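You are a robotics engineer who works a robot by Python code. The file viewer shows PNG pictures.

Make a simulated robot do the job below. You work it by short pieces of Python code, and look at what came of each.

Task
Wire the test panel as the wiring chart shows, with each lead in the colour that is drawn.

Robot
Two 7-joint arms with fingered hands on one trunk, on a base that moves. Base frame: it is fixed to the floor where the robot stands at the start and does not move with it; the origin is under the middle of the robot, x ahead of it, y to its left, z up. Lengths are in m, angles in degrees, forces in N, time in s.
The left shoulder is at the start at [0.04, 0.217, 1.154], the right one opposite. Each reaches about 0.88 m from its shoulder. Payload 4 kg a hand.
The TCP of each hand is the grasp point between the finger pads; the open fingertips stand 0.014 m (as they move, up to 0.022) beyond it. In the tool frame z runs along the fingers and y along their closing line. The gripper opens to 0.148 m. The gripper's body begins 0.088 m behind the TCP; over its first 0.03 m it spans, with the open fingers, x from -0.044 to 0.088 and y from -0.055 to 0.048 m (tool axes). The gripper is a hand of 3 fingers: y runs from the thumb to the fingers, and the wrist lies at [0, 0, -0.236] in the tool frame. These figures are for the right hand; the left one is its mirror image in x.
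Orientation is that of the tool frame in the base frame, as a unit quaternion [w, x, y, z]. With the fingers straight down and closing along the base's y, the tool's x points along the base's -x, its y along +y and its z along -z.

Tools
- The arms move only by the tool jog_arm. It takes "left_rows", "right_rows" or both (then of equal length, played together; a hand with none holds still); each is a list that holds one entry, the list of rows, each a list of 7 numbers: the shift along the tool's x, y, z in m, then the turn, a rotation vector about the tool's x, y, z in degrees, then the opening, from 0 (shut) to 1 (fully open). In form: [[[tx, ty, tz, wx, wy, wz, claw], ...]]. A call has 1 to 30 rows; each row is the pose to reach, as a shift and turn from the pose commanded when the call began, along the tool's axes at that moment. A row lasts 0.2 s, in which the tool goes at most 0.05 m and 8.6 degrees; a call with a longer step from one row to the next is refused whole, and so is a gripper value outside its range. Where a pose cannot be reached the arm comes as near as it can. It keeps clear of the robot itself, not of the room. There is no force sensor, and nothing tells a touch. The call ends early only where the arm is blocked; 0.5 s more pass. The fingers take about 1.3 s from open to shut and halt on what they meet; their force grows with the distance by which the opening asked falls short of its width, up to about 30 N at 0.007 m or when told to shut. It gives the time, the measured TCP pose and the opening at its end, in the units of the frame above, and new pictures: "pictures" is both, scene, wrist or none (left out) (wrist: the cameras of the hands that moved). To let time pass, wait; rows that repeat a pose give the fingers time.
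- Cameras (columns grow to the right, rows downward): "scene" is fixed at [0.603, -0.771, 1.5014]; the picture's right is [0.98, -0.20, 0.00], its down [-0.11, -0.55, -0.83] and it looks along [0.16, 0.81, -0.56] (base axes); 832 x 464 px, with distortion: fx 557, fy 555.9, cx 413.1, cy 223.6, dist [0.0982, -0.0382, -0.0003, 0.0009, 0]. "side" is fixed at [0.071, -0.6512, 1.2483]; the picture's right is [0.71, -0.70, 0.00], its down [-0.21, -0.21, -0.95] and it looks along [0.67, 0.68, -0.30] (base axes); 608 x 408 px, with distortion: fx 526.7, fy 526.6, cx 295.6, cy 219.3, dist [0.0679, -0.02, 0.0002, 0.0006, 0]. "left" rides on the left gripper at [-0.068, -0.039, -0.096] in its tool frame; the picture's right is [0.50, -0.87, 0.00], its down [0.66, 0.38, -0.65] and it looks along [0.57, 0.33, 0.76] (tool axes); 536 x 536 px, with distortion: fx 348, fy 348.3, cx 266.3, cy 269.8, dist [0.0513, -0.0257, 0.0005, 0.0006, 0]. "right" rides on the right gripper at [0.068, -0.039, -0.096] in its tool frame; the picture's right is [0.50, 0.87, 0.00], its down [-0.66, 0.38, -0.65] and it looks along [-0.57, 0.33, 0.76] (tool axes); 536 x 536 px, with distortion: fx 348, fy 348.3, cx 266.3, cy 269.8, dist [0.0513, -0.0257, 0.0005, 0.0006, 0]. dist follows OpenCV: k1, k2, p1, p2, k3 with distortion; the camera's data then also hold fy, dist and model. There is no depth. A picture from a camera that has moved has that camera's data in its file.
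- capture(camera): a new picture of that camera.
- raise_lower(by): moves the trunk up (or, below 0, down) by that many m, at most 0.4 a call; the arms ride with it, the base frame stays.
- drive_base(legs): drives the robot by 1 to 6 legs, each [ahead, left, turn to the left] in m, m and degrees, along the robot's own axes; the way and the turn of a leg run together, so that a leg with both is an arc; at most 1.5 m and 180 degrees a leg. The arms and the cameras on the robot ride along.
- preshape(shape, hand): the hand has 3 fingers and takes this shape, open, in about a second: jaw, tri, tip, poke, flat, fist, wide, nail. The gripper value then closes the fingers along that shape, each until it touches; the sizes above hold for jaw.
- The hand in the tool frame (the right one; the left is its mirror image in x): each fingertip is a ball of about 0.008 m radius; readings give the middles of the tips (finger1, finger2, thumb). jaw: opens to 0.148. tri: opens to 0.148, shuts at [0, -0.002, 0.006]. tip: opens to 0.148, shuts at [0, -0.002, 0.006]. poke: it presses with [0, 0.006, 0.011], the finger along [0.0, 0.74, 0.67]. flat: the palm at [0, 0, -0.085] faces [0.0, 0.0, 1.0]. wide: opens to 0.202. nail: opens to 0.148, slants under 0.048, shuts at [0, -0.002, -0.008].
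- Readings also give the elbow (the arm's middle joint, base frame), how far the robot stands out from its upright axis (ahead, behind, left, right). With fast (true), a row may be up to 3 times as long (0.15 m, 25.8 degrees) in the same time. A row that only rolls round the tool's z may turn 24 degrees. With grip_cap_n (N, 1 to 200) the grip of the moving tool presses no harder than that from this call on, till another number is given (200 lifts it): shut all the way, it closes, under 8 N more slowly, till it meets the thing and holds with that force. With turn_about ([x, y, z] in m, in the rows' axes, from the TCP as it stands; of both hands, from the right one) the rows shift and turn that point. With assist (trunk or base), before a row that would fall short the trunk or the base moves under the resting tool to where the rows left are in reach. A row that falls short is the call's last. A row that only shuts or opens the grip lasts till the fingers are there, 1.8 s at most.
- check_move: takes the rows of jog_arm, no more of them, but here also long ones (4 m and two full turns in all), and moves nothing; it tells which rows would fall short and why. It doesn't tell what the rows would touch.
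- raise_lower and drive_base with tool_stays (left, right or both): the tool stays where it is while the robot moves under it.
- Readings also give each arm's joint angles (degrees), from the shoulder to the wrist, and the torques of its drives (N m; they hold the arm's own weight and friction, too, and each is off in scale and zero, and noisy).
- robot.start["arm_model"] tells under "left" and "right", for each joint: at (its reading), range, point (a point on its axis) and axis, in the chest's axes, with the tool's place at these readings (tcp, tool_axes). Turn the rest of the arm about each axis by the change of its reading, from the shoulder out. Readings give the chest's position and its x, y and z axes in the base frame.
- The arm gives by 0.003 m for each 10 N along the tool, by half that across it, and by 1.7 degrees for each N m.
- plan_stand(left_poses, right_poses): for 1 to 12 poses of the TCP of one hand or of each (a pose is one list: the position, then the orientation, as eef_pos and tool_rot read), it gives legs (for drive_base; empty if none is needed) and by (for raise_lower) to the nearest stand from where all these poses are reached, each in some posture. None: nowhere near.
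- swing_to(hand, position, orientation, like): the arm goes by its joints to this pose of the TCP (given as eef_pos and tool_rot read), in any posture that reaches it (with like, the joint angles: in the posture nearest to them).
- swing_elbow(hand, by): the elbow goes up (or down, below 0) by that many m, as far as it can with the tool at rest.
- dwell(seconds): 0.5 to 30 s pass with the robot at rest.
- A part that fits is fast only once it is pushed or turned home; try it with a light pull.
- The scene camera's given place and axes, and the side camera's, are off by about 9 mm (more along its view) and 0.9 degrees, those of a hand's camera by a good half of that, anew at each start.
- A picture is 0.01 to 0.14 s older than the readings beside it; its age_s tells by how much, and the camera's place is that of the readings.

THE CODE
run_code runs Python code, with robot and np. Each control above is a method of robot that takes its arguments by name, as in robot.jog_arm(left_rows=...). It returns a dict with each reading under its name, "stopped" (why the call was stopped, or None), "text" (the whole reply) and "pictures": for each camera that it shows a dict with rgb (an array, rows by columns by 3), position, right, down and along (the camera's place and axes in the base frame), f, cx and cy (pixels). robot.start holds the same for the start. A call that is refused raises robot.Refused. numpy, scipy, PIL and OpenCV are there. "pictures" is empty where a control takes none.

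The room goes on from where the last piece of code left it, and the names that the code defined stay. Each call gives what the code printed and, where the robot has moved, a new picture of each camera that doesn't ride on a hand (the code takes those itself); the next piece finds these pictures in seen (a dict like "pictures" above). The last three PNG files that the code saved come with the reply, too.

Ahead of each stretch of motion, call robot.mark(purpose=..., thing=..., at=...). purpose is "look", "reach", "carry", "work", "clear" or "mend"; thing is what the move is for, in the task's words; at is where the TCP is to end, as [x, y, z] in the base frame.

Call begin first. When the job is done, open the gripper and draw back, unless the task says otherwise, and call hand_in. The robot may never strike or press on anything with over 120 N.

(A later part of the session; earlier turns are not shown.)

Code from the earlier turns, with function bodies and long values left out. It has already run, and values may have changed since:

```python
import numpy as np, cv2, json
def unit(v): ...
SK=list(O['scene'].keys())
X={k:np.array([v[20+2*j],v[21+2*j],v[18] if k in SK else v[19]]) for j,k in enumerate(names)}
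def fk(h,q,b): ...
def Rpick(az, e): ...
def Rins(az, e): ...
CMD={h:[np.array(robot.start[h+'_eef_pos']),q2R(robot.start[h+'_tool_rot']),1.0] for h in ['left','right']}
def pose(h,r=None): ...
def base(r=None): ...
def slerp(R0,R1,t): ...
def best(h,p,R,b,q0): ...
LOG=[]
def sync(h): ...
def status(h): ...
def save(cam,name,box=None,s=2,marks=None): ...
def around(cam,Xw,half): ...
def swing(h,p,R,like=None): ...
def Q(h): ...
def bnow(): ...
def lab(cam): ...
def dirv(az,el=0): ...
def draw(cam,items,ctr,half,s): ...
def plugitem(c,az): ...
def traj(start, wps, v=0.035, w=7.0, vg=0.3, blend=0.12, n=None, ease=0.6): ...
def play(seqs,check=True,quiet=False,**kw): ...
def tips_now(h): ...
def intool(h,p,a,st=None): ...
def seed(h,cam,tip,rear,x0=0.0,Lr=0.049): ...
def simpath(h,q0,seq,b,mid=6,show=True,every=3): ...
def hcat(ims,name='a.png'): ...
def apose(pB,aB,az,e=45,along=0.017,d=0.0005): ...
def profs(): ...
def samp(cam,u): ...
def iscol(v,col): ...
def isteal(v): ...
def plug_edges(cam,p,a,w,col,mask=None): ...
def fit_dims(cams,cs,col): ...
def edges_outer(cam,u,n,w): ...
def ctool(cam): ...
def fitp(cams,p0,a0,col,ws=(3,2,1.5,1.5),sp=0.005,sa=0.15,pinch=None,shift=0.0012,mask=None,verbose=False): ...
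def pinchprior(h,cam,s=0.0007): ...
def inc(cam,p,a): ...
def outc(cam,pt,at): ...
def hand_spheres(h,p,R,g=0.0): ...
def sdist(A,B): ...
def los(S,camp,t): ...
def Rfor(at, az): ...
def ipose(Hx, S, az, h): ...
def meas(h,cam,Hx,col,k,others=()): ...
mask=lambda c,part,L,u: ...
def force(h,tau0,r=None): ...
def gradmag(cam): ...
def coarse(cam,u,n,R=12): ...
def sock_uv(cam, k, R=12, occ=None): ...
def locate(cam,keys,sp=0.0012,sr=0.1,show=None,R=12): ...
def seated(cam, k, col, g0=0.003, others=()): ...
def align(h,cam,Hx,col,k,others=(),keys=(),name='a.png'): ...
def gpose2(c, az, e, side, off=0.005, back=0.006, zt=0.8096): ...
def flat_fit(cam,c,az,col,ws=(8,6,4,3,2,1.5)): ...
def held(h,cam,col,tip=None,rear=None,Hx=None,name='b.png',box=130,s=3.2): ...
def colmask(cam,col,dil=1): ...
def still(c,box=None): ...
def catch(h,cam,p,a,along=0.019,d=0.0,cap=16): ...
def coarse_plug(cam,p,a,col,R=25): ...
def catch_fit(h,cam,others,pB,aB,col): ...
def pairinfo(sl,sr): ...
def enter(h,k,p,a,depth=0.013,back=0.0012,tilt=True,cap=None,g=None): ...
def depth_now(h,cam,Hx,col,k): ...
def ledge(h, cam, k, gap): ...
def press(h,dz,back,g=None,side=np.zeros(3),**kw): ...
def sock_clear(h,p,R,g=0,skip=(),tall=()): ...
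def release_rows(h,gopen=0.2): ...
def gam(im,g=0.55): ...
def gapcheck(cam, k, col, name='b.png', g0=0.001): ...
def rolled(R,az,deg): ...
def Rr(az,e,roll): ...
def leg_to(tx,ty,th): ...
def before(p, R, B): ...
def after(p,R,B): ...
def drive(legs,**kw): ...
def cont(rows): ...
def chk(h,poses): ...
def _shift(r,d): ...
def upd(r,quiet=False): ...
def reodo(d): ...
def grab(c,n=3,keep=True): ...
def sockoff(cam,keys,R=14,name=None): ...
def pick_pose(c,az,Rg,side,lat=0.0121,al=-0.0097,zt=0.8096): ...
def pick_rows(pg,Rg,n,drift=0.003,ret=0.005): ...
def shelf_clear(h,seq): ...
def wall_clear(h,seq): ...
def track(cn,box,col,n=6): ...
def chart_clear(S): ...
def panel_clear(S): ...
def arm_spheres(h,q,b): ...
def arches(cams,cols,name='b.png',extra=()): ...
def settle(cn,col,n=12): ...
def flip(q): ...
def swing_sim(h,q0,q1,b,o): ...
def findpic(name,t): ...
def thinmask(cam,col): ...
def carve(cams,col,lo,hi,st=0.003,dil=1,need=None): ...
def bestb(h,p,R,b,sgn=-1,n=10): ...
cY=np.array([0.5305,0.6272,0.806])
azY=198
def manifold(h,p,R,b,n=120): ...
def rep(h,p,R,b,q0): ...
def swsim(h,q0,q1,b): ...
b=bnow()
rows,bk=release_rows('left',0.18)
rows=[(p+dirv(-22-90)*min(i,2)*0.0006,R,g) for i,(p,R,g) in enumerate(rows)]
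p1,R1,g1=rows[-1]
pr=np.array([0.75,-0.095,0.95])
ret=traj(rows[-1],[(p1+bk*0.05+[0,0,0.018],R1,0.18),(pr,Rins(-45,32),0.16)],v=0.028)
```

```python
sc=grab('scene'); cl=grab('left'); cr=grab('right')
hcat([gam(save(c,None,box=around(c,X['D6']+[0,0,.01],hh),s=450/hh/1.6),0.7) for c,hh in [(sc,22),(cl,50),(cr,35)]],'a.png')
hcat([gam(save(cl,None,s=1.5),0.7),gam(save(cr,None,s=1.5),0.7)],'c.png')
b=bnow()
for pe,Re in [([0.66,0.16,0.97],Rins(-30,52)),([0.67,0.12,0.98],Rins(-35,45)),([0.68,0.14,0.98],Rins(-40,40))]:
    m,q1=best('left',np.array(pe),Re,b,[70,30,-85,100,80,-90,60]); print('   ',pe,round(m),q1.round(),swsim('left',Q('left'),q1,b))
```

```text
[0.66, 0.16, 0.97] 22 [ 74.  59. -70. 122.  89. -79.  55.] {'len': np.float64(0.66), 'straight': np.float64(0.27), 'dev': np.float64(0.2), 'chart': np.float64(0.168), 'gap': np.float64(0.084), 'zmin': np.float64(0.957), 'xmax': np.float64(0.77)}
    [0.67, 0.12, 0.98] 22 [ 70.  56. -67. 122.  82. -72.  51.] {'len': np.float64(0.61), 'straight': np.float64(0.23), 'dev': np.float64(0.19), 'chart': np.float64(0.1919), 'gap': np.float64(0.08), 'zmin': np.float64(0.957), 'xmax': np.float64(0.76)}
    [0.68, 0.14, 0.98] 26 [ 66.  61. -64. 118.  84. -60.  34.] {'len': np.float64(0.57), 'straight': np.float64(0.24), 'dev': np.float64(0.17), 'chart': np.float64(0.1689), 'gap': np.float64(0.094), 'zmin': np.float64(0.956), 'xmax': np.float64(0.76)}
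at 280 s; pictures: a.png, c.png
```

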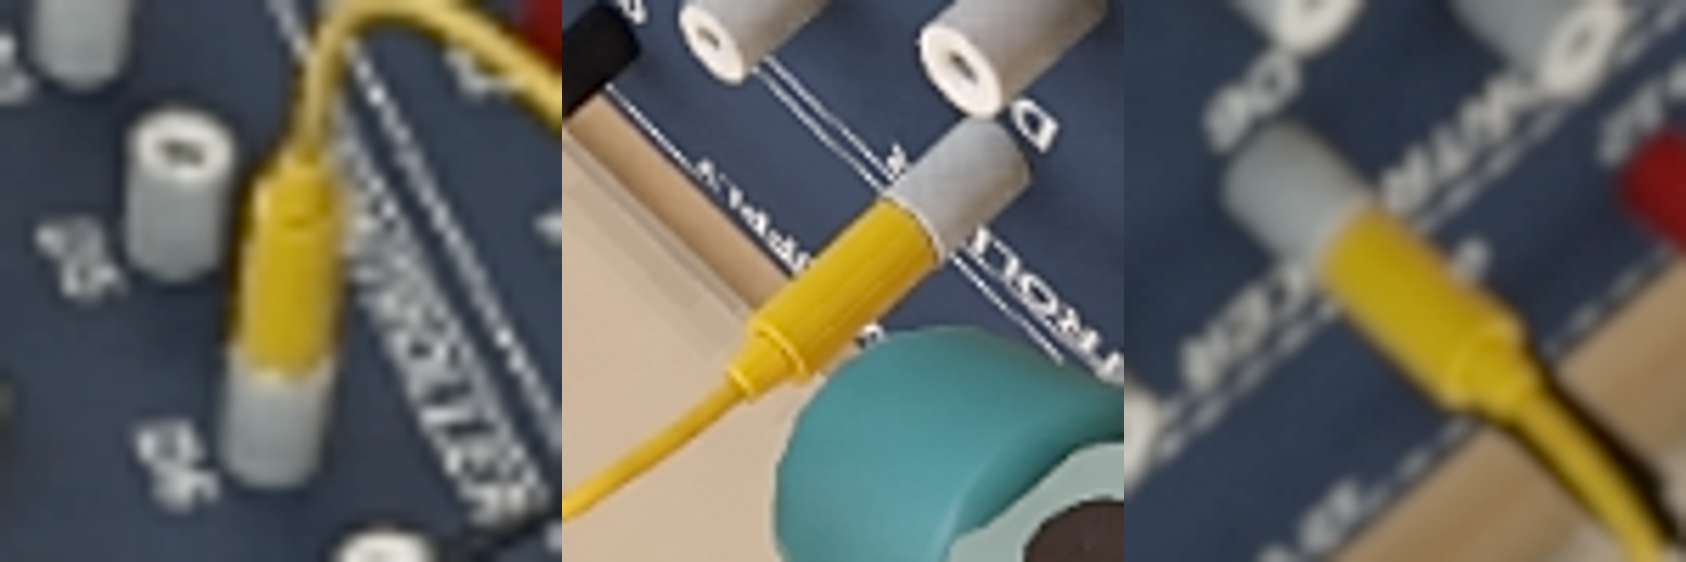

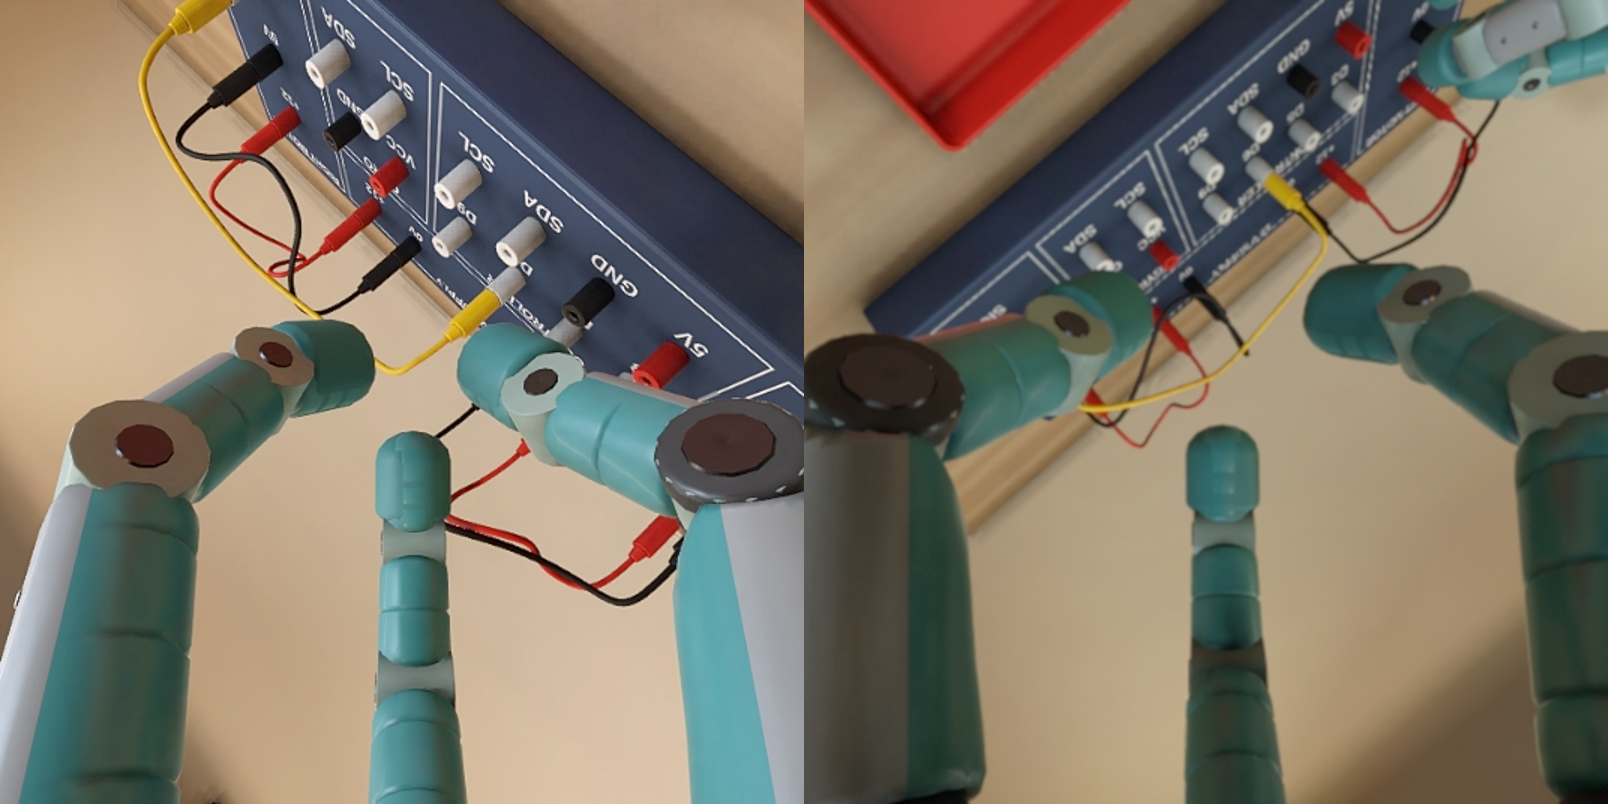

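```python
pe=np.array([0.68,0.14,0.98]); Re=Rins(-40,40)
m,q1=best('left',pe,Re,bnow(),[66,61,-64,118,84,-60,34])
robot.mark(purpose='reach',thing='yellow lead',at=[0.538,0.626,0.83])
swing('left',pe,Re,like=q1)
```

```text
left t 286.9 p [0.6818 0.1433 0.9799] err mm [ 1.8  3.3 -0.1] deg 0.23 gap 0.0238 q [ 66.  61. -63. 119.  84. -61.  35.] elb [np.float64(0.3568084601828252), np.float64(0.46206506859121854), np.float64(1.0879)]
   tips [[-0.0172, 0.0101, 0.0054], [0.0178, 0.0103, 0.0063], [0.0004, -0.0202, 0.0064]] tau [8.28, 4.72, 8.96, 1.17, -0.32, 0.28, 0.15]
at 287 s; pictures: scene, side
```

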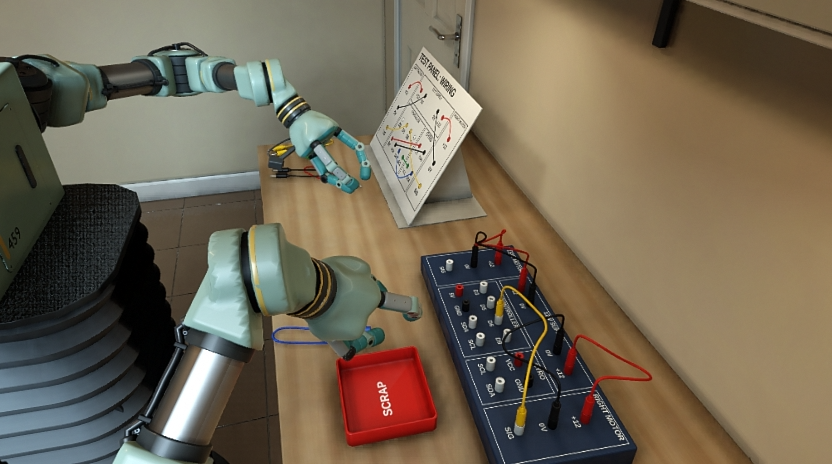

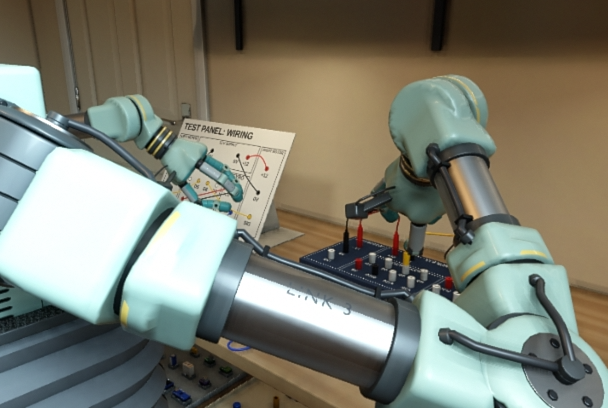

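```python
B=(0.205,0.075,0.5)
pa,Ra=after(*CMD['left'][:2],B); print(pa,chart_clear(hand_spheres('left',pa,Ra,0.16)))
drive([leg_to(*B)])
upd(robot.raise_lower(by=0.08)); sync('left'); sync('right'); status('left'); status('right'); print(base(),bnow())
```

```text
[0.7522 0.2696 0.98  ] 0.1024
base (0.1999, 0.0709, 0.5, np.float64(1.1599)) [0.2025 0.0667 0.3724 1.1599]
left t 290.8 p [0.7544 0.2688 1.0604] err mm [0. 0. 0.] deg 0.0 gap 0.0238 q [ 66.  61. -63. 119.  84. -61.  35.] elb [np.float64(0.4299084601828252), np.float64(0.5902650685912185), np.float64(1.1685)]
   tips [[-0.0172, 0.0101, 0.0054], [0.0178, 0.0103, 0.0063], [0.0004, -0.0202, 0.0064]] tau [8.91, 4.65, 8.83, 1.17, -0.08, 0.2, 0.16]
right t 290.8 p [ 0.7503 -0.1394  1.1015] err mm [0. 0. 0.] deg 0.0 gap 0.0402 q [  53.   49.  -30.  119.  100. -100.   45.] elb [np.float64(0.46240846018282517), np.float64(-0.41093493140878146), np.float64(1.1102)]
   tips [[0.0243, 0.0148, 0.0059], [-0.0249, 0.014, 0.0053], [-0.0001, -0.0276, 0.0062]] tau [14.59, 5.02, 8.0, -0.07, -0.01, 0.21, 0.14]
(0.1998, 0.0708, 0.5, np.float64(1.2392)) (np.float64(0.20300846018282515), np.float64(0.06736506859121856), np.float64(0.372417322016841), np.float64(1.2392))
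at 291 s; pictures: scene, side
```

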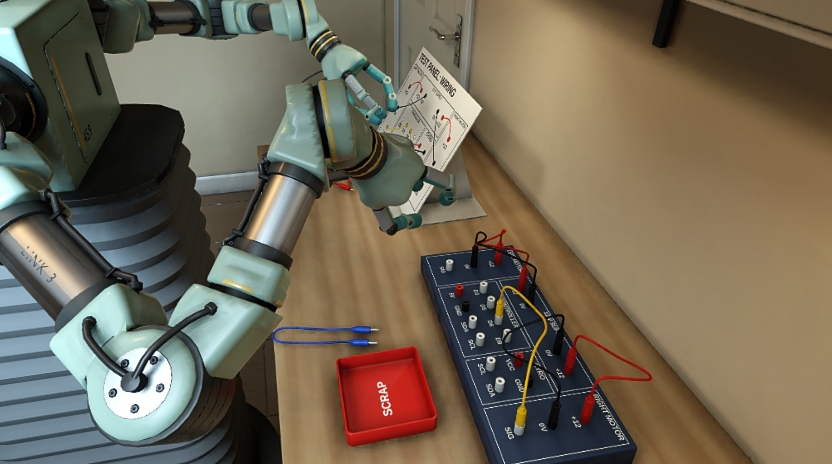

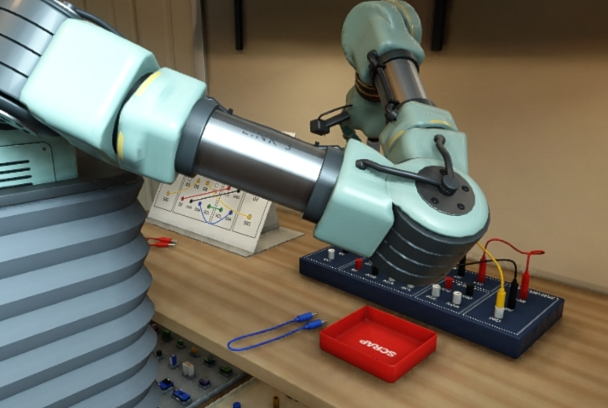

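```python
cl=grab('left'); cr=grab('right')
hcat([gam(save(cl,None,s=1.5,marks=[X[k] for k in SK]),0.7),gam(save(cr,None,s=1.5,marks=[X[k] for k in SK]),0.7)],'c.png')
Rg=Rpick(185,47); pg,n=pick_pose(cY,azY,Rg,1)
seq=traj(tuple(CMD['left']),[(np.array([0.60,0.55,0.95]),slerp(CMD['left'][1],Rg,0.75),0.16),(pg+[0.004,0,0.045],Rg,0.16),(pg+[0,0,0.018],Rg,0.16)])
print(len(seq)); w,qe=simpath('left',Q('left'),seq,bnow()); print(w)
print(min(chart_clear(hand_spheres('left',*x)) for x in seq), chart_clear(arm_spheres('left',qe,bnow())))
print(chk('left',seq)['text'][:500])
```

```text
18
0 [ 66.  61. -64. 118.  87. -63.  35.] e 0.0 tcp [0.75 0.28 1.06] wr [0.62 0.39 1.22] el [0.43 0.59 1.17]
3 [ 71.  65. -68. 115. 102. -74.  38.] e 0.0 tcp [0.72 0.33 1.03] wr [0.62 0.42 1.23] el [0.41 0.61 1.19]
6 [ 76.  68. -74. 108. 119. -92.  43.] e 0.0 tcp [0.68 0.41 1.  ] wr [0.63 0.47 1.23] el [0.4  0.61 1.21]
9 [  79.   68.  -82.   93.  133. -113.   49.] e 0.0 tcp [0.63 0.5  0.97] wr [0.66 0.53 1.2 ] el [0.4  0.61 1.21]
12 [  78.   64.  -93.   74.  143. -128.   52.] e 0.0 tcp [0.58 0.57 0.93] wr [0.69 0.59 1.14] el [0.42 0.6  1.2 ]
15 [  71.   56.  -99.   50.  146. -134.   47.] e 0.0001 tcp [0.55 0.62 0.87] wr [0.7  0.63 1.05] el [0.45 0.57 1.16]
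17 [  66.   52.  -97.   42.  143. -132.   41.] e 0.0 tcp [0.54 0.63 0.84] wr [0.7  0.64 1.01] el [0.46 0.56 1.14]
17.514284324530394
0.111 0.1111
every row is in reach
left fingertips at the last pose, as now bent (base frame): [[0.541, 0.608, 0.828], [0.538, 0.642, 0.828], [0.518, 0.623, 0.848]]
at 291 s; pictures: scene, side, c.png
```

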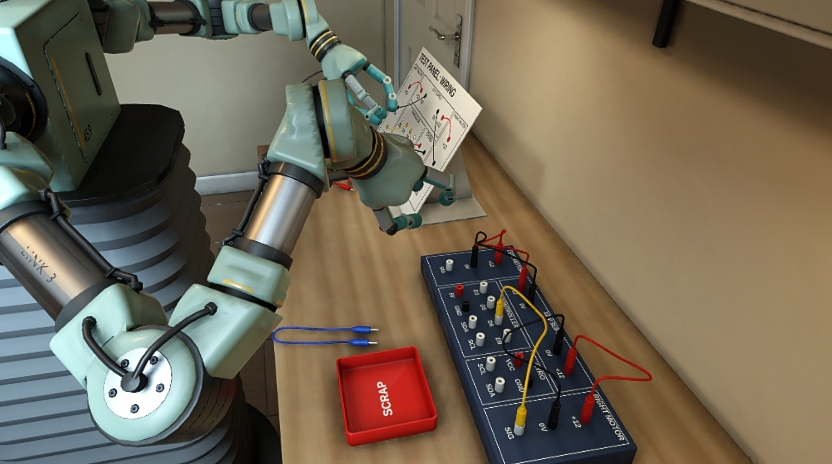

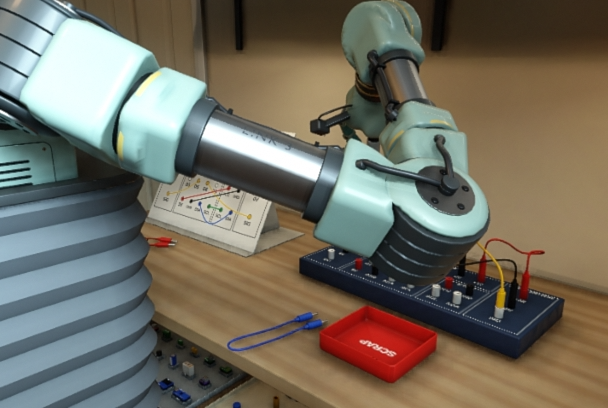

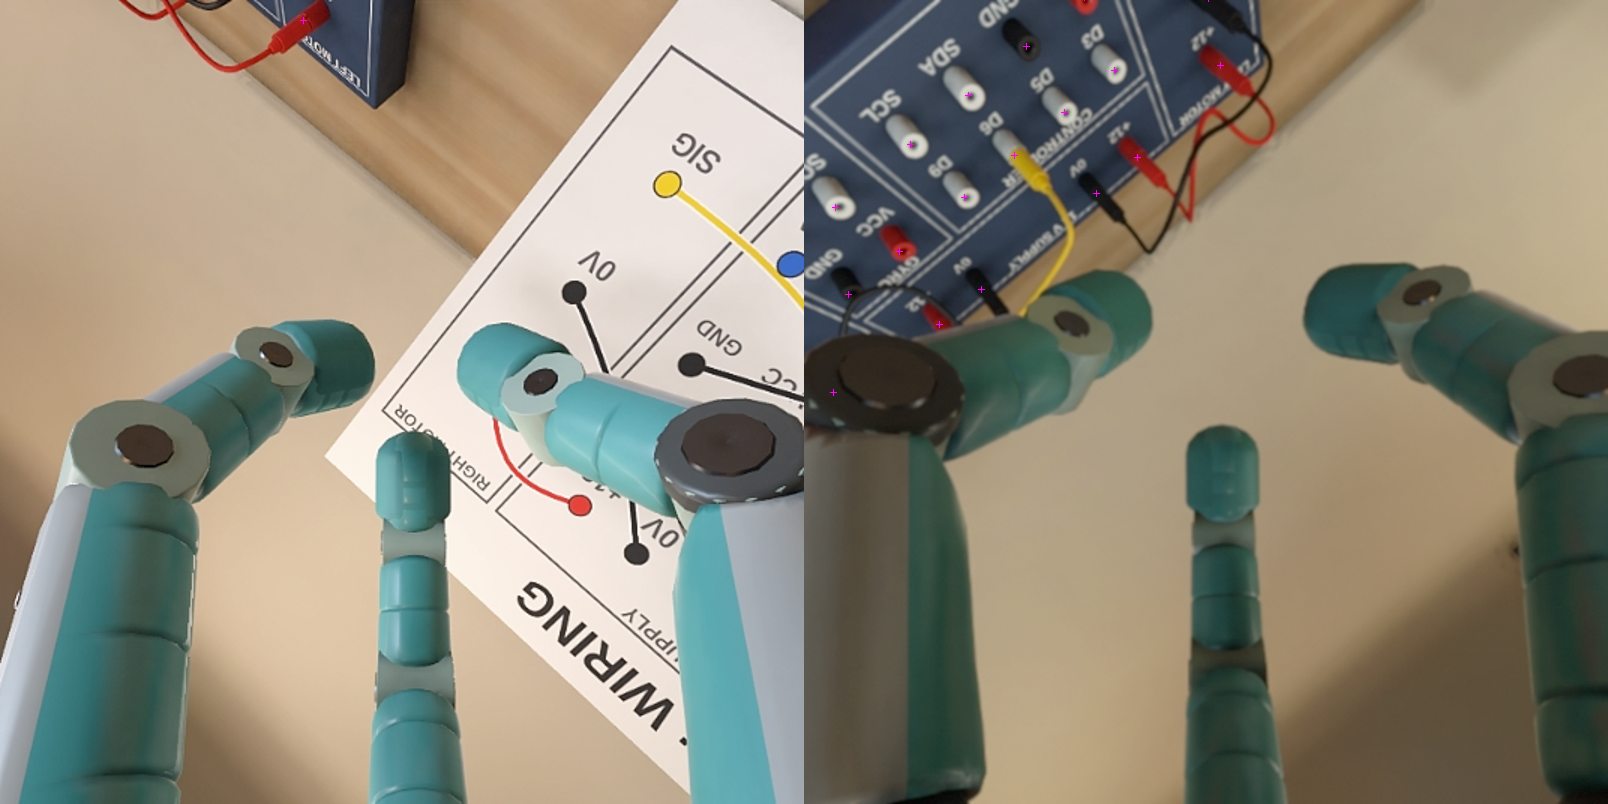

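```python
o=sockoff(cr,['SDA','SCL','D9','D3','D5']); reodo(-o)
seq=traj(tuple(CMD['left']),[(np.array([0.60,0.55,0.95]),slerp(CMD['left'][1],Rg,0.75),0.16),(pg+[0.004,0,0.045],Rg,0.16),(pg+[0,0,0.016],Rg,0.16)])
robot.mark(purpose='reach',thing='yellow lead',at=[float(v) for v in pg])
play({'left':seq})
cl=grab('left'); c2,az2=flat_fit(cl,cY,azY,'yellow'); print(c2,az2); offc=ctool(cl)[0]-CMD['left'][0]; print(offc)
hcat([gam(save(cl,None,s=1.6),0.8),draw(cl,[plugitem(c2,az2)],c2,100,4)],'a.png')
```

```text
sockoff {'SDA': [2.3, 1.1], 'SCL': [2.3, 1.0], 'D9': [2.4, 1.0], 'D3': [2.3, 1.1], 'D5': [2.3, 1.1]}
ODO [-1.7  0.1  0. ]
left t 295.9 p [0.5374 0.6262 0.8359] err mm [-0.6  0.6 -0.8] deg 0.12 gap 0.0237 q [  66.   53.  -96.   44.  143. -132.   43.] elb [np.float64(0.45768517715682766), np.float64(0.5591811229509985), np.float64(1.1366)]
   tips [[-0.0172, 0.0101, 0.0054], [0.0178, 0.0103, 0.0063], [0.0004, -0.0202, 0.0064]] tau [9.89, 6.59, 3.98, -0.6, 0.02, -0.39, 0.11]
[0.5278 0.6306 0.806 ] 198.41054970910804
[-0.0008  0.0016  0.0005]
at 296 s; pictures: scene, side, a.png
```

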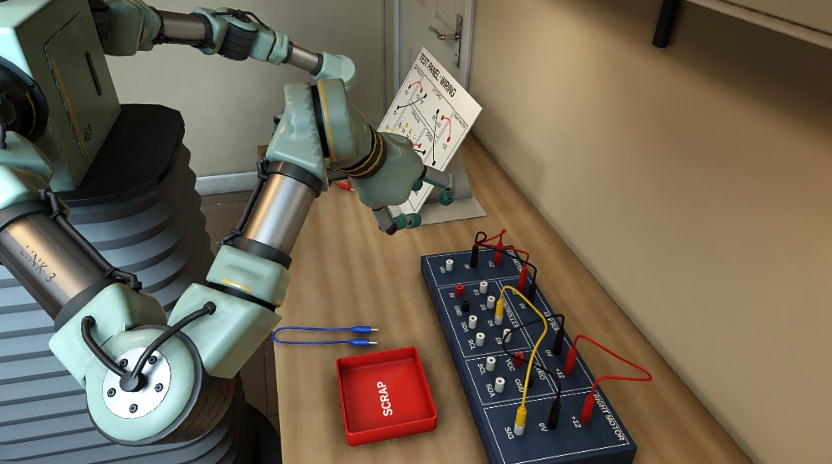

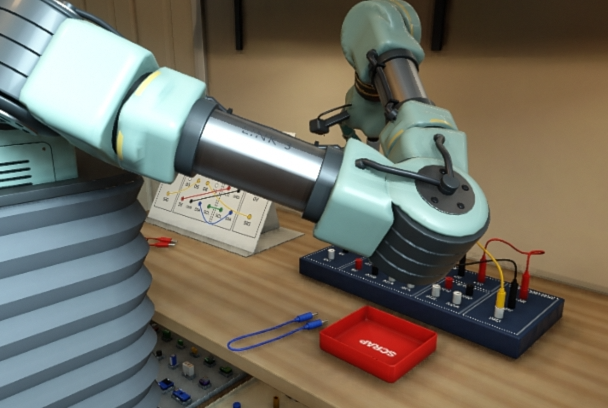

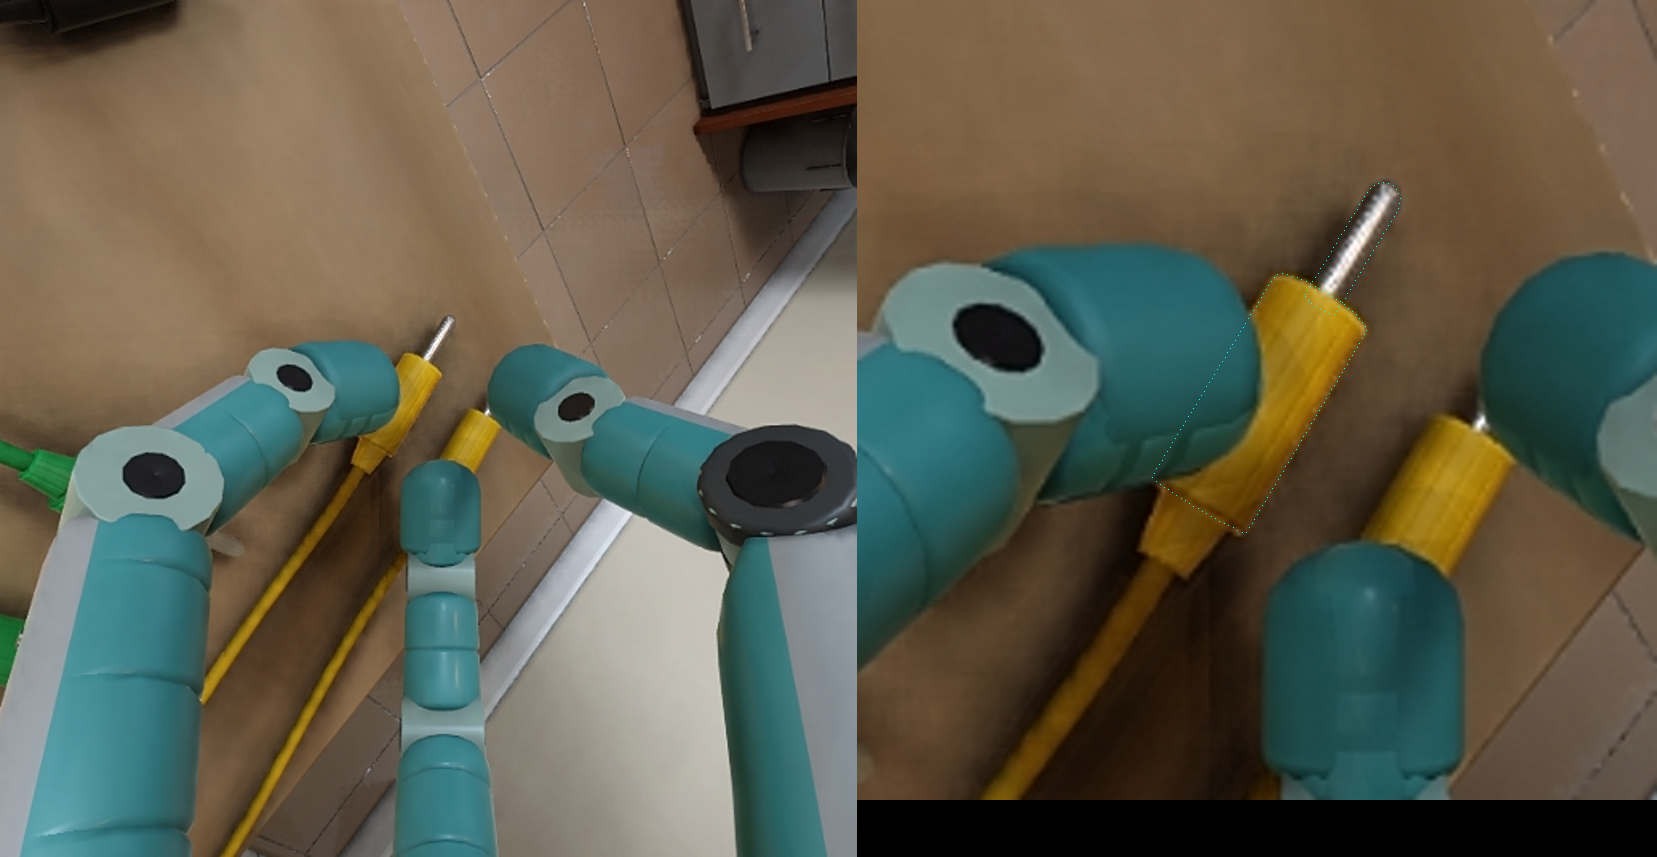

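```python
pg,n=pick_pose(c2-offc*[1,1,0],az2,Rg,1); print(pg,CMD['left'][0])
rows=pick_rows(pg,Rg,n)
rows=[(0.5*(CMD['left'][0]+rows[0][0])*[0,0,1]+(0.25*CMD['left'][0]+0.75*rows[0][0])*[1,1,0],Rg,0.16)]+rows
play({'left':rows},grip_cap_n=16)
cl=grab('left'); hcat([gam(save(cl,None,box=(100,120,440,440),s=2.6),0.8)],'a.png')
```

```text
[0.5361 0.6275 0.8207] [0.538  0.6256 0.8367]
left t 298.0 p [0.5347 0.6288 0.8157] err mm [-0.8 -0.6  1.8] deg 0.12 gap 0.0177 q [  63.   51.  -95.   38.  140. -129.   37.] elb [np.float64(0.46118517715682766), np.float64(0.5519811229509984), np.float64(1.1213)]
   tips [[-0.0109, 0.0004, 0.0025], [0.0093, 0.0015, 0.0022], [0.0, -0.0075, 0.0013]] tau [8.64, 6.78, 3.59, -1.28, -0.33, -0.3, 0.06]
at 298 s; pictures: scene, side, a.png
```

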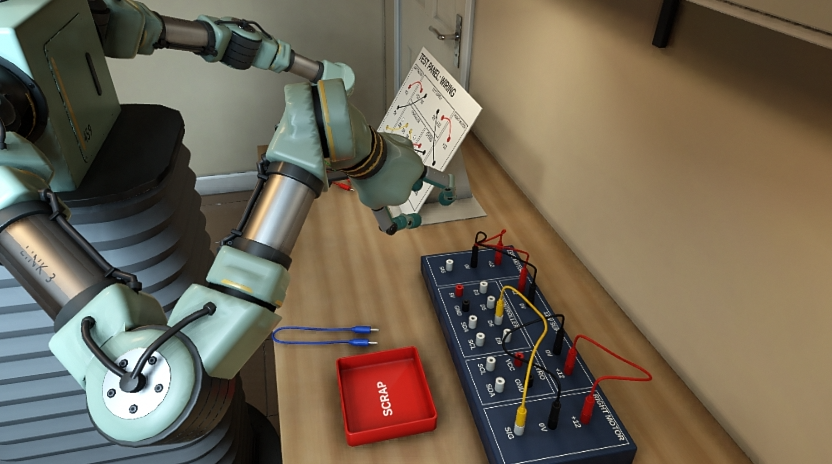

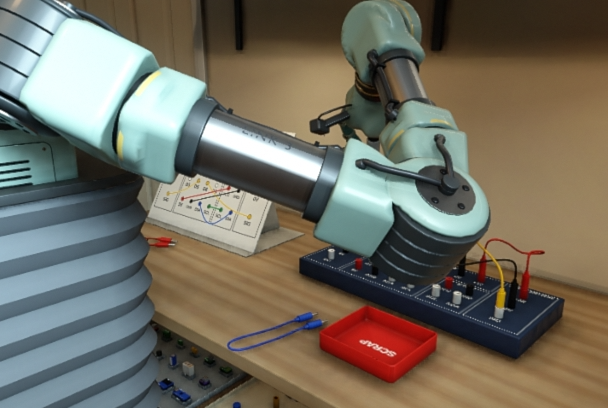

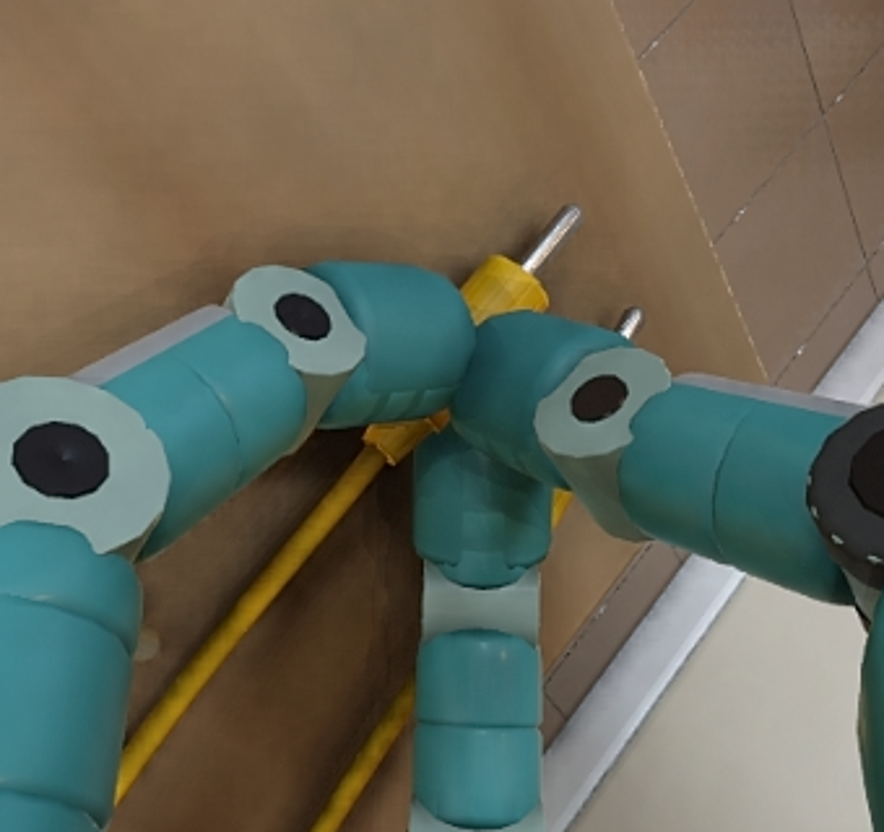

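```python
def azel(R): z=R[:,2]; return round(np.degrees(np.arctan2(z[1],z[0]))),round(np.degrees(-np.arcsin(z[2])))
last=None
for r in LOG[-32:]:
    try:
        pl,Rl=pose('left',r); pr,Rr_=pose('right',r); print(r['t'],r['robot x, y, heading'],round(r['chest position'][2],2),'L',pl.round(3),azel(Rl),r['left_finger_gap'],'R',pr.round(3),azel(Rr_),r['right_finger_gap'])
    except Exception as e: pass
```

```text
200.8 [0.2339, -0.1813, -0.2] 1.16 L [ 0.95  -0.212  0.886] (-27, 56) 0.0168 R [ 0.889 -0.349  0.971] (48, 32) 0.0178
202.3 [0.2338, -0.1813, -0.2] 1.16 L [ 0.949 -0.212  0.88 ] (-27, 56) 0.0155 R [ 0.888 -0.348  0.973] (48, 32) 0.0178
203.3 [0.2339, -0.1813, -0.3] 1.16 L [ 0.947 -0.209  0.875] (-27, 56) 0.014 R [ 0.887 -0.349  0.974] (48, 32) 0.0178
206.2 [0.2339, -0.1813, -0.2] 1.16 L [ 0.946 -0.21   0.894] (-27, 57) 0.0104 R [ 0.889 -0.348  0.973] (48, 32) 0.0178
207.4 [0.2339, -0.1813, -0.2] 1.16 L [ 0.945 -0.21   0.889] (-27, 56) 0.0079 R [ 0.888 -0.348  0.973] (48, 32) 0.0178
211.0 [0.2339, -0.1813, -0.2] 1.16 L [ 0.8   -0.119  1.043] (-26, 47) 0.0287 R [ 0.887 -0.346  0.911] (48, 33) 0.0178
213.1 [0.2339, -0.1813, -0.2] 1.16 L [ 0.8   -0.118  1.043] (-26, 47) 0.0287 R [ 0.886 -0.347  0.888] (48, 32) 0.0173
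220.4 [0.2339, -0.1813, -0.2] 1.16 L [ 0.801 -0.117  1.042] (-26, 47) 0.0287 R [ 0.886 -0.347  0.88 ] (48, 31) 0.0166
230.5 [0.2339, -0.1813, -0.2] 1.16 L [ 0.794 -0.071  1.053] (-24, 46) 0.0287 R [ 0.873 -0.361  0.9  ] (48, 32) 0.0301
237.0 [0.2339, -0.1813, -0.2] 1.16 L [0.747 0.303 1.07 ] (-7, 50) 0.0248 R [ 0.676 -0.085  1.02 ] (59, 45) 0.0409
238.6 [0.2309, -0.1776, -21.3] 1.16 L [0.884 0.092 1.07 ] (-28, 50) 0.0248 R [ 0.679 -0.247  1.02 ] (38, 45) 0.0409
241.5 [0.2282, -0.1769, -21.3] 1.16 L [1.022 0.106 0.835] (-28, 50) 0.0248 R [ 0.677 -0.248  1.019] (38, 45) 0.0409
243.4 [0.2282, -0.1769, -21.3] 1.16 L [1.023 0.103 0.815] (-29, 50) 0.0178 R [ 0.677 -0.248  1.019] (38, 45) 0.0409
247.3 [0.2282, -0.1769, -21.3] 1.16 L [0.85  0.112 1.117] (-20, 48) 0.0178 R [ 0.677 -0.248  1.019] (38, 45) 0.0409
251.3 [0.2282, -0.1769, -21.3] 1.16 L [ 0.716 -0.117  1.22 ] (-30, 48) 0.0178 R [ 0.677 -0.248  1.019] (38, 45) 0.0409
254.7 [0.2282, -0.1769, -21.3] 1.16 L [ 0.716 -0.117  1.22 ] (-30, 48) 0.0178 R [ 0.766 -0.139  1.005] (40, 45) 0.0409
257.4 [0.2282, -0.1769, -21.3] 1.16 L [ 0.716 -0.117  1.22 ] (-30, 48) 0.0178 R [ 0.775 -0.13   1.004] (40, 45) 0.0208
261.6 [0.1305, -0.0586, 0.7] 1.16 L [ 0.715 -0.116  1.221] (-29, 48) 0.0178 R [ 0.773 -0.128  1.005] (41, 45) 0.0196
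265.9 [0.1335, -0.0565, 0.7] 1.16 L [ 0.808 -0.141  0.947] (-21, 37) 0.0177 R [ 0.841 -0.338  0.913] (30, 50) 0.0199
268.2 [0.1335, -0.0565, 0.7] 1.16 L [ 0.82  -0.143  0.927] (-21, 37) 0.0177 R [ 0.842 -0.338  0.889] (30, 50) 0.0204
269.5 [0.1335, -0.0565, 0.7] 1.16 L [ 0.818 -0.142  0.93 ] (-21, 37) 0.0177 R [ 0.837 -0.339  0.884] (30, 49) 0.0202
270.2 [0.1335, -0.0565, 0.7] 1.16 L [ 0.819 -0.142  0.929] (-21, 37) 0.0177 R [ 0.839 -0.34   0.874] (30, 50) 0.0199
272.1 [0.1335, -0.0565, 0.7] 1.16 L [ 0.818 -0.142  0.928] (-21, 37) 0.0177 R [ 0.798 -0.357  0.91 ] (30, 50) 0.0328
274.1 [0.1335, -0.0565, 0.7] 1.16 L [ 0.874 -0.126  0.908] (-21, 36) 0.0138 R [ 0.679 -0.268  1.02 ] (38, 45) 0.0402
276.1 [0.1335, -0.0565, 0.7] 1.16 L [ 0.876 -0.128  0.886] (-22, 37) 0.0117 R [ 0.679 -0.269  1.02 ] (38, 45) 0.0402
277.6 [0.1335, -0.0565, 0.7] 1.16 L [ 0.876 -0.126  0.878] (-23, 36) 0.0115 R [ 0.678 -0.269  1.022] (38, 45) 0.0402
280.4 [0.1335, -0.0565, 0.7] 1.16 L [ 0.748 -0.093  0.952] (-45, 32) 0.0238 R [ 0.678 -0.268  1.021] (38, 45) 0.0402
286.9 [0.1335, -0.0565, 0.7] 1.16 L [0.682 0.143 0.98 ] (-40, 40) 0.0238 R [ 0.679 -0.268  1.021] (38, 45) 0.0402
289.1 [0.1999, 0.0709, 0.5] 1.16 L [0.753 0.269 0.98 ] (-40, 40) 0.0238 R [ 0.75  -0.141  1.023] (38, 45) 0.0402
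290.8 [0.1998, 0.0708, 0.5] 1.24 L [0.754 0.269 1.06 ] (-40, 40) 0.0238 R [ 0.75  -0.139  1.102] (38, 45) 0.0402
295.9 [0.1975, 0.0697, 0.5] 1.24 L [0.537 0.626 0.836] (-175, 47) 0.0237 R [ 0.749 -0.14   1.102] (38, 45) 0.0402
298.0 [0.1975, 0.0697, 0.5] 1.24 L [0.535 0.629 0.816] (-175, 47) 0.0177 R [ 0.749 -0.14   1.102] (38, 45) 0.0402
at 298 s; pictures: none, as the robot has not moved
```

```python
p0,R0,g0=CMD['left']
lift=[(p0+[0,0,.006],R0,0),(p0+[0.001,0,.018],R0,0)]
PH=np.array([0.72,0.04,1.22])
sl=lift+traj(lift[-1],[(np.array([0.555,0.63,0.95]),Rins(3,120),0),(np.array([0.59,0.61,1.12]),Rins(-5,92),0),(np.array([0.67,0.36,1.20]),Rins(-20,62),0),(PH,Rins(-30,48),0)],v=0.04,ease=0.9)
print(len(sl)); w,qe=simpath('left',Q('left'),sl,bnow()); print(w,'chart',min(chart_clear(hand_spheres('left',*x)) for x in sl),shelf_clear('left',sl))
sr=traj(tuple(CMD['right']),[(np.array([0.70,-0.075,1.02]),Rins(40,45),0.28)],n=12)
sr=[tuple(CMD['right'])]*(len(sl)-14)+sr
print(simpath('right',Q('right'),sr[-12:],bnow(),every=20)); pairinfo(sl,sr)
print(chk('left',sl[1::2]+[sl[-1]])['text'][:300])
```

```text
31
0 [  63.   49.  -94.   34.  140. -131.   36.] e 0.0 tcp [0.54 0.63 0.82] wr [0.7  0.64 0.99] el [0.47 0.54 1.12]
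3 [  66.   55.  -93.   45.  142. -133.   43.] e 0.0 tcp [0.54 0.63 0.85] wr [0.69 0.64 1.03] el [0.45 0.56 1.14]
6 [  75.   64.  -94.   62.  143. -135.   52.] e 0.0 tcp [0.55 0.63 0.91] wr [0.68 0.64 1.1 ] el [0.42 0.6  1.19]
9 [  89.   73.  -92.   79.  146. -138.   59.] e 0.0 tcp [0.57 0.62 1.  ] wr [0.65 0.63 1.22] el [0.37 0.62 1.24]
12 [ 103.   78.  -88.   92.  148. -139.   63.] e 0.0 tcp [0.59 0.6  1.11] wr [0.6  0.6  1.34] el [0.34 0.63 1.27]
15 [ 107.   75.  -82.  108.  142. -124.   65.] e 0.0 tcp [0.63 0.49 1.16] wr [0.58 0.51 1.39] el [0.35 0.63 1.28]
18 [ 106.   65.  -77.  118.  130. -109.   70.] e 0.0 tcp [0.67 0.37 1.19] wr [0.57 0.4  1.41] el [0.41 0.6  1.3 ]
21 [ 106.   51.  -77.  122.  120. -102.   81.] e 0.0 tcp [0.69 0.25 1.21] wr [0.57 0.3  1.4 ] el [0.48 0.55 1.32]
24 [106.  37. -78. 120. 111. -98.  89.] e 0.0 tcp [0.7  0.15 1.21] wr [0.58 0.21 1.4 ] el [0.53 0.48 1.33]
27 [106.  26. -79. 115. 105. -97.  92.] e 0.0 tcp [0.71 0.07 1.22] wr [0.58 0.15 1.4 ] el [0.56 0.42 1.34]
30 [106.  22. -79. 113. 102. -96.  93.] e 0.0 tcp [0.72 0.04 1.22] wr [0.58 0.12 1.4 ] el [0.57 0.39 1.34]
15.97081098826834 chart 0.1035 0.175
0 [ 53.  48. -31. 119.  99. -99.  45.] e 0.0 tcp [ 0.75 -0.14  1.1 ] wr [ 0.61 -0.24  1.26] el [ 0.46 -0.41  1.11]
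11 [ 42.  44. -37. 130.  83. -95.  50.] e 0.0001 tcp [ 0.7  -0.08  1.02] wr [ 0.57 -0.18  1.19] el [ 0.44 -0.39  1.05]
(np.float64(14.270409908040762), array([ 42.0781,  44.3907, -36.9662, 129.7296,  82.9641, -94.898 ,  50.4148]))
hand gap 0.153 span [0.85, 0.84, 0.83, 0.82, 0.8, 0.78, 0.75, 0.69, 0.6, 0.52, 0.43, 0.35, 0.29, 0.26, 0.24, 0.23]
every row is in reach
left fingertips at the last pose, as now bent (base frame): [[0.716, 0.029, 1.218], [0.727, 0.047, 1.219], [0.717, 0.042, 1.214]]
at 298 s; pictures: scene, side
```

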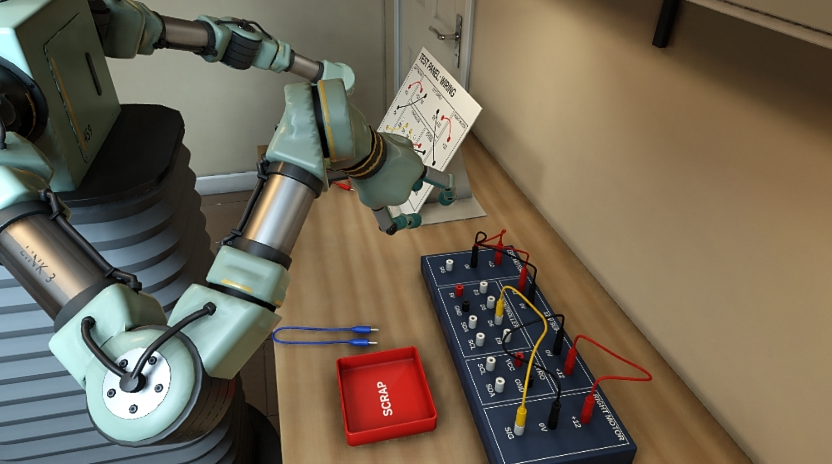

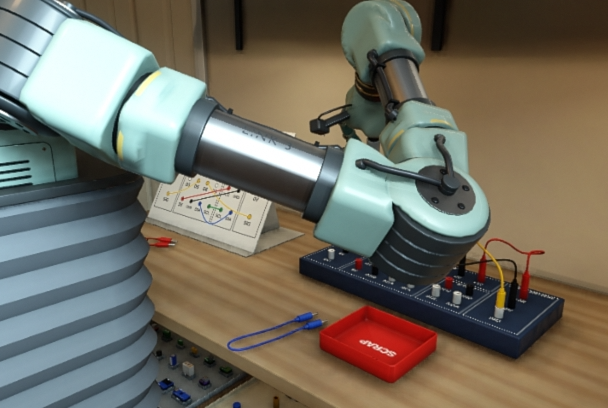

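```python
sl=lift+traj(lift[-1],[(np.array([0.555,0.63,0.95]),Rins(3,120),0),(np.array([0.59,0.61,1.12]),Rins(-5,92),0),(np.array([0.67,0.36,1.20]),Rins(-20,62),0),(PH,Rins(-30,48),0)],n=28,ease=0.8)
print(len(sl))
sr=traj(tuple(CMD['right']),[(np.array([0.705,-0.075,1.02]),Rins(40,45),0.28)],n=12)
sr=[tuple(CMD['right'])]*(len(sl)-15)+sr
robot.mark(purpose='carry',thing='yellow lead',at=[float(v) for v in PH])
play({'left':sl,'right':sr})
```

```text
30
left t 305.4 p [0.7187 0.0386 1.2202] err mm [-1.3 -1.4  0.2] deg 0.32 gap 0.0172 q [ 104.   21.  -76.  114.  103. -100.   96.] elb [np.float64(0.5771851771568276), np.float64(0.3899811229509985), np.float64(1.3317)]
   tips [[-0.0102, -0.0002, 0.0025], [0.0093, 0.0015, 0.0022], [0.0004, -0.0065, 0.0003]] tau [10.61, 0.76, 8.45, -1.33, -0.85, -0.04, 0.09]
right t 305.4 p [ 0.7044 -0.0777  1.0208] err mm [-0.6 -2.7  0.8] deg 0.24 gap 0.0402 q [ 41.  43. -34. 130.  84. -97.  50.] elb [np.float64(0.4487851771568277), np.float64(-0.38731887704900153), np.float64(1.0473)]
   tips [[0.0243, 0.0148, 0.0059], [-0.0249, 0.014, 0.0053], [-0.0001, -0.0276, 0.0062]] tau [13.22, 5.19, 7.31, 0.9, -0.3, 0.24, 0.05]
at 306 s; pictures: scene, side
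```

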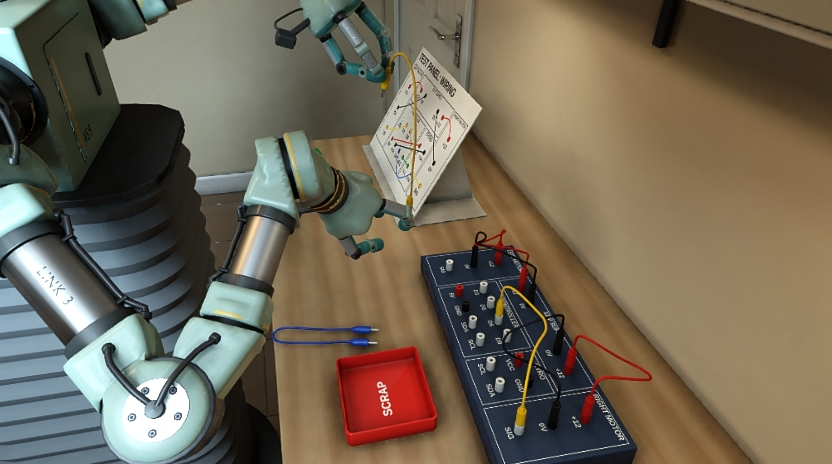

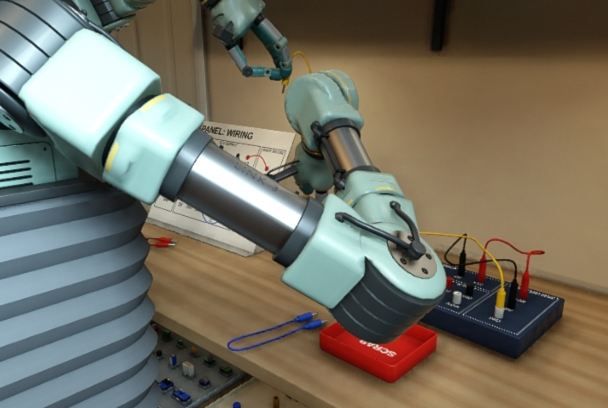

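```python
track('scene',(395,150,440,200),'yellow',n=5)
sc=grab('scene'); sd=grab('side'); cl=grab('left'); cr=grab('right')
hcat([gam(save(cl,None,s=1.5),0.8),gam(save(cr,None,s=1.5),0.8)],'a.png')
save(sc,'b.png',box=(330,30,490,270),s=4)
```

```text
[(None, np.float64(415.9), np.float64(184.5), 50), (None, np.float64(415.9), np.float64(185.1), 50), (None, np.float64(415.9), np.float64(186.0), 47), (None, np.float64(415.9), np.float64(185.8), 48), (None, np.float64(415.9), np.float64(186.0), 47)]
at 307 s; pictures: a.png, b.png
```

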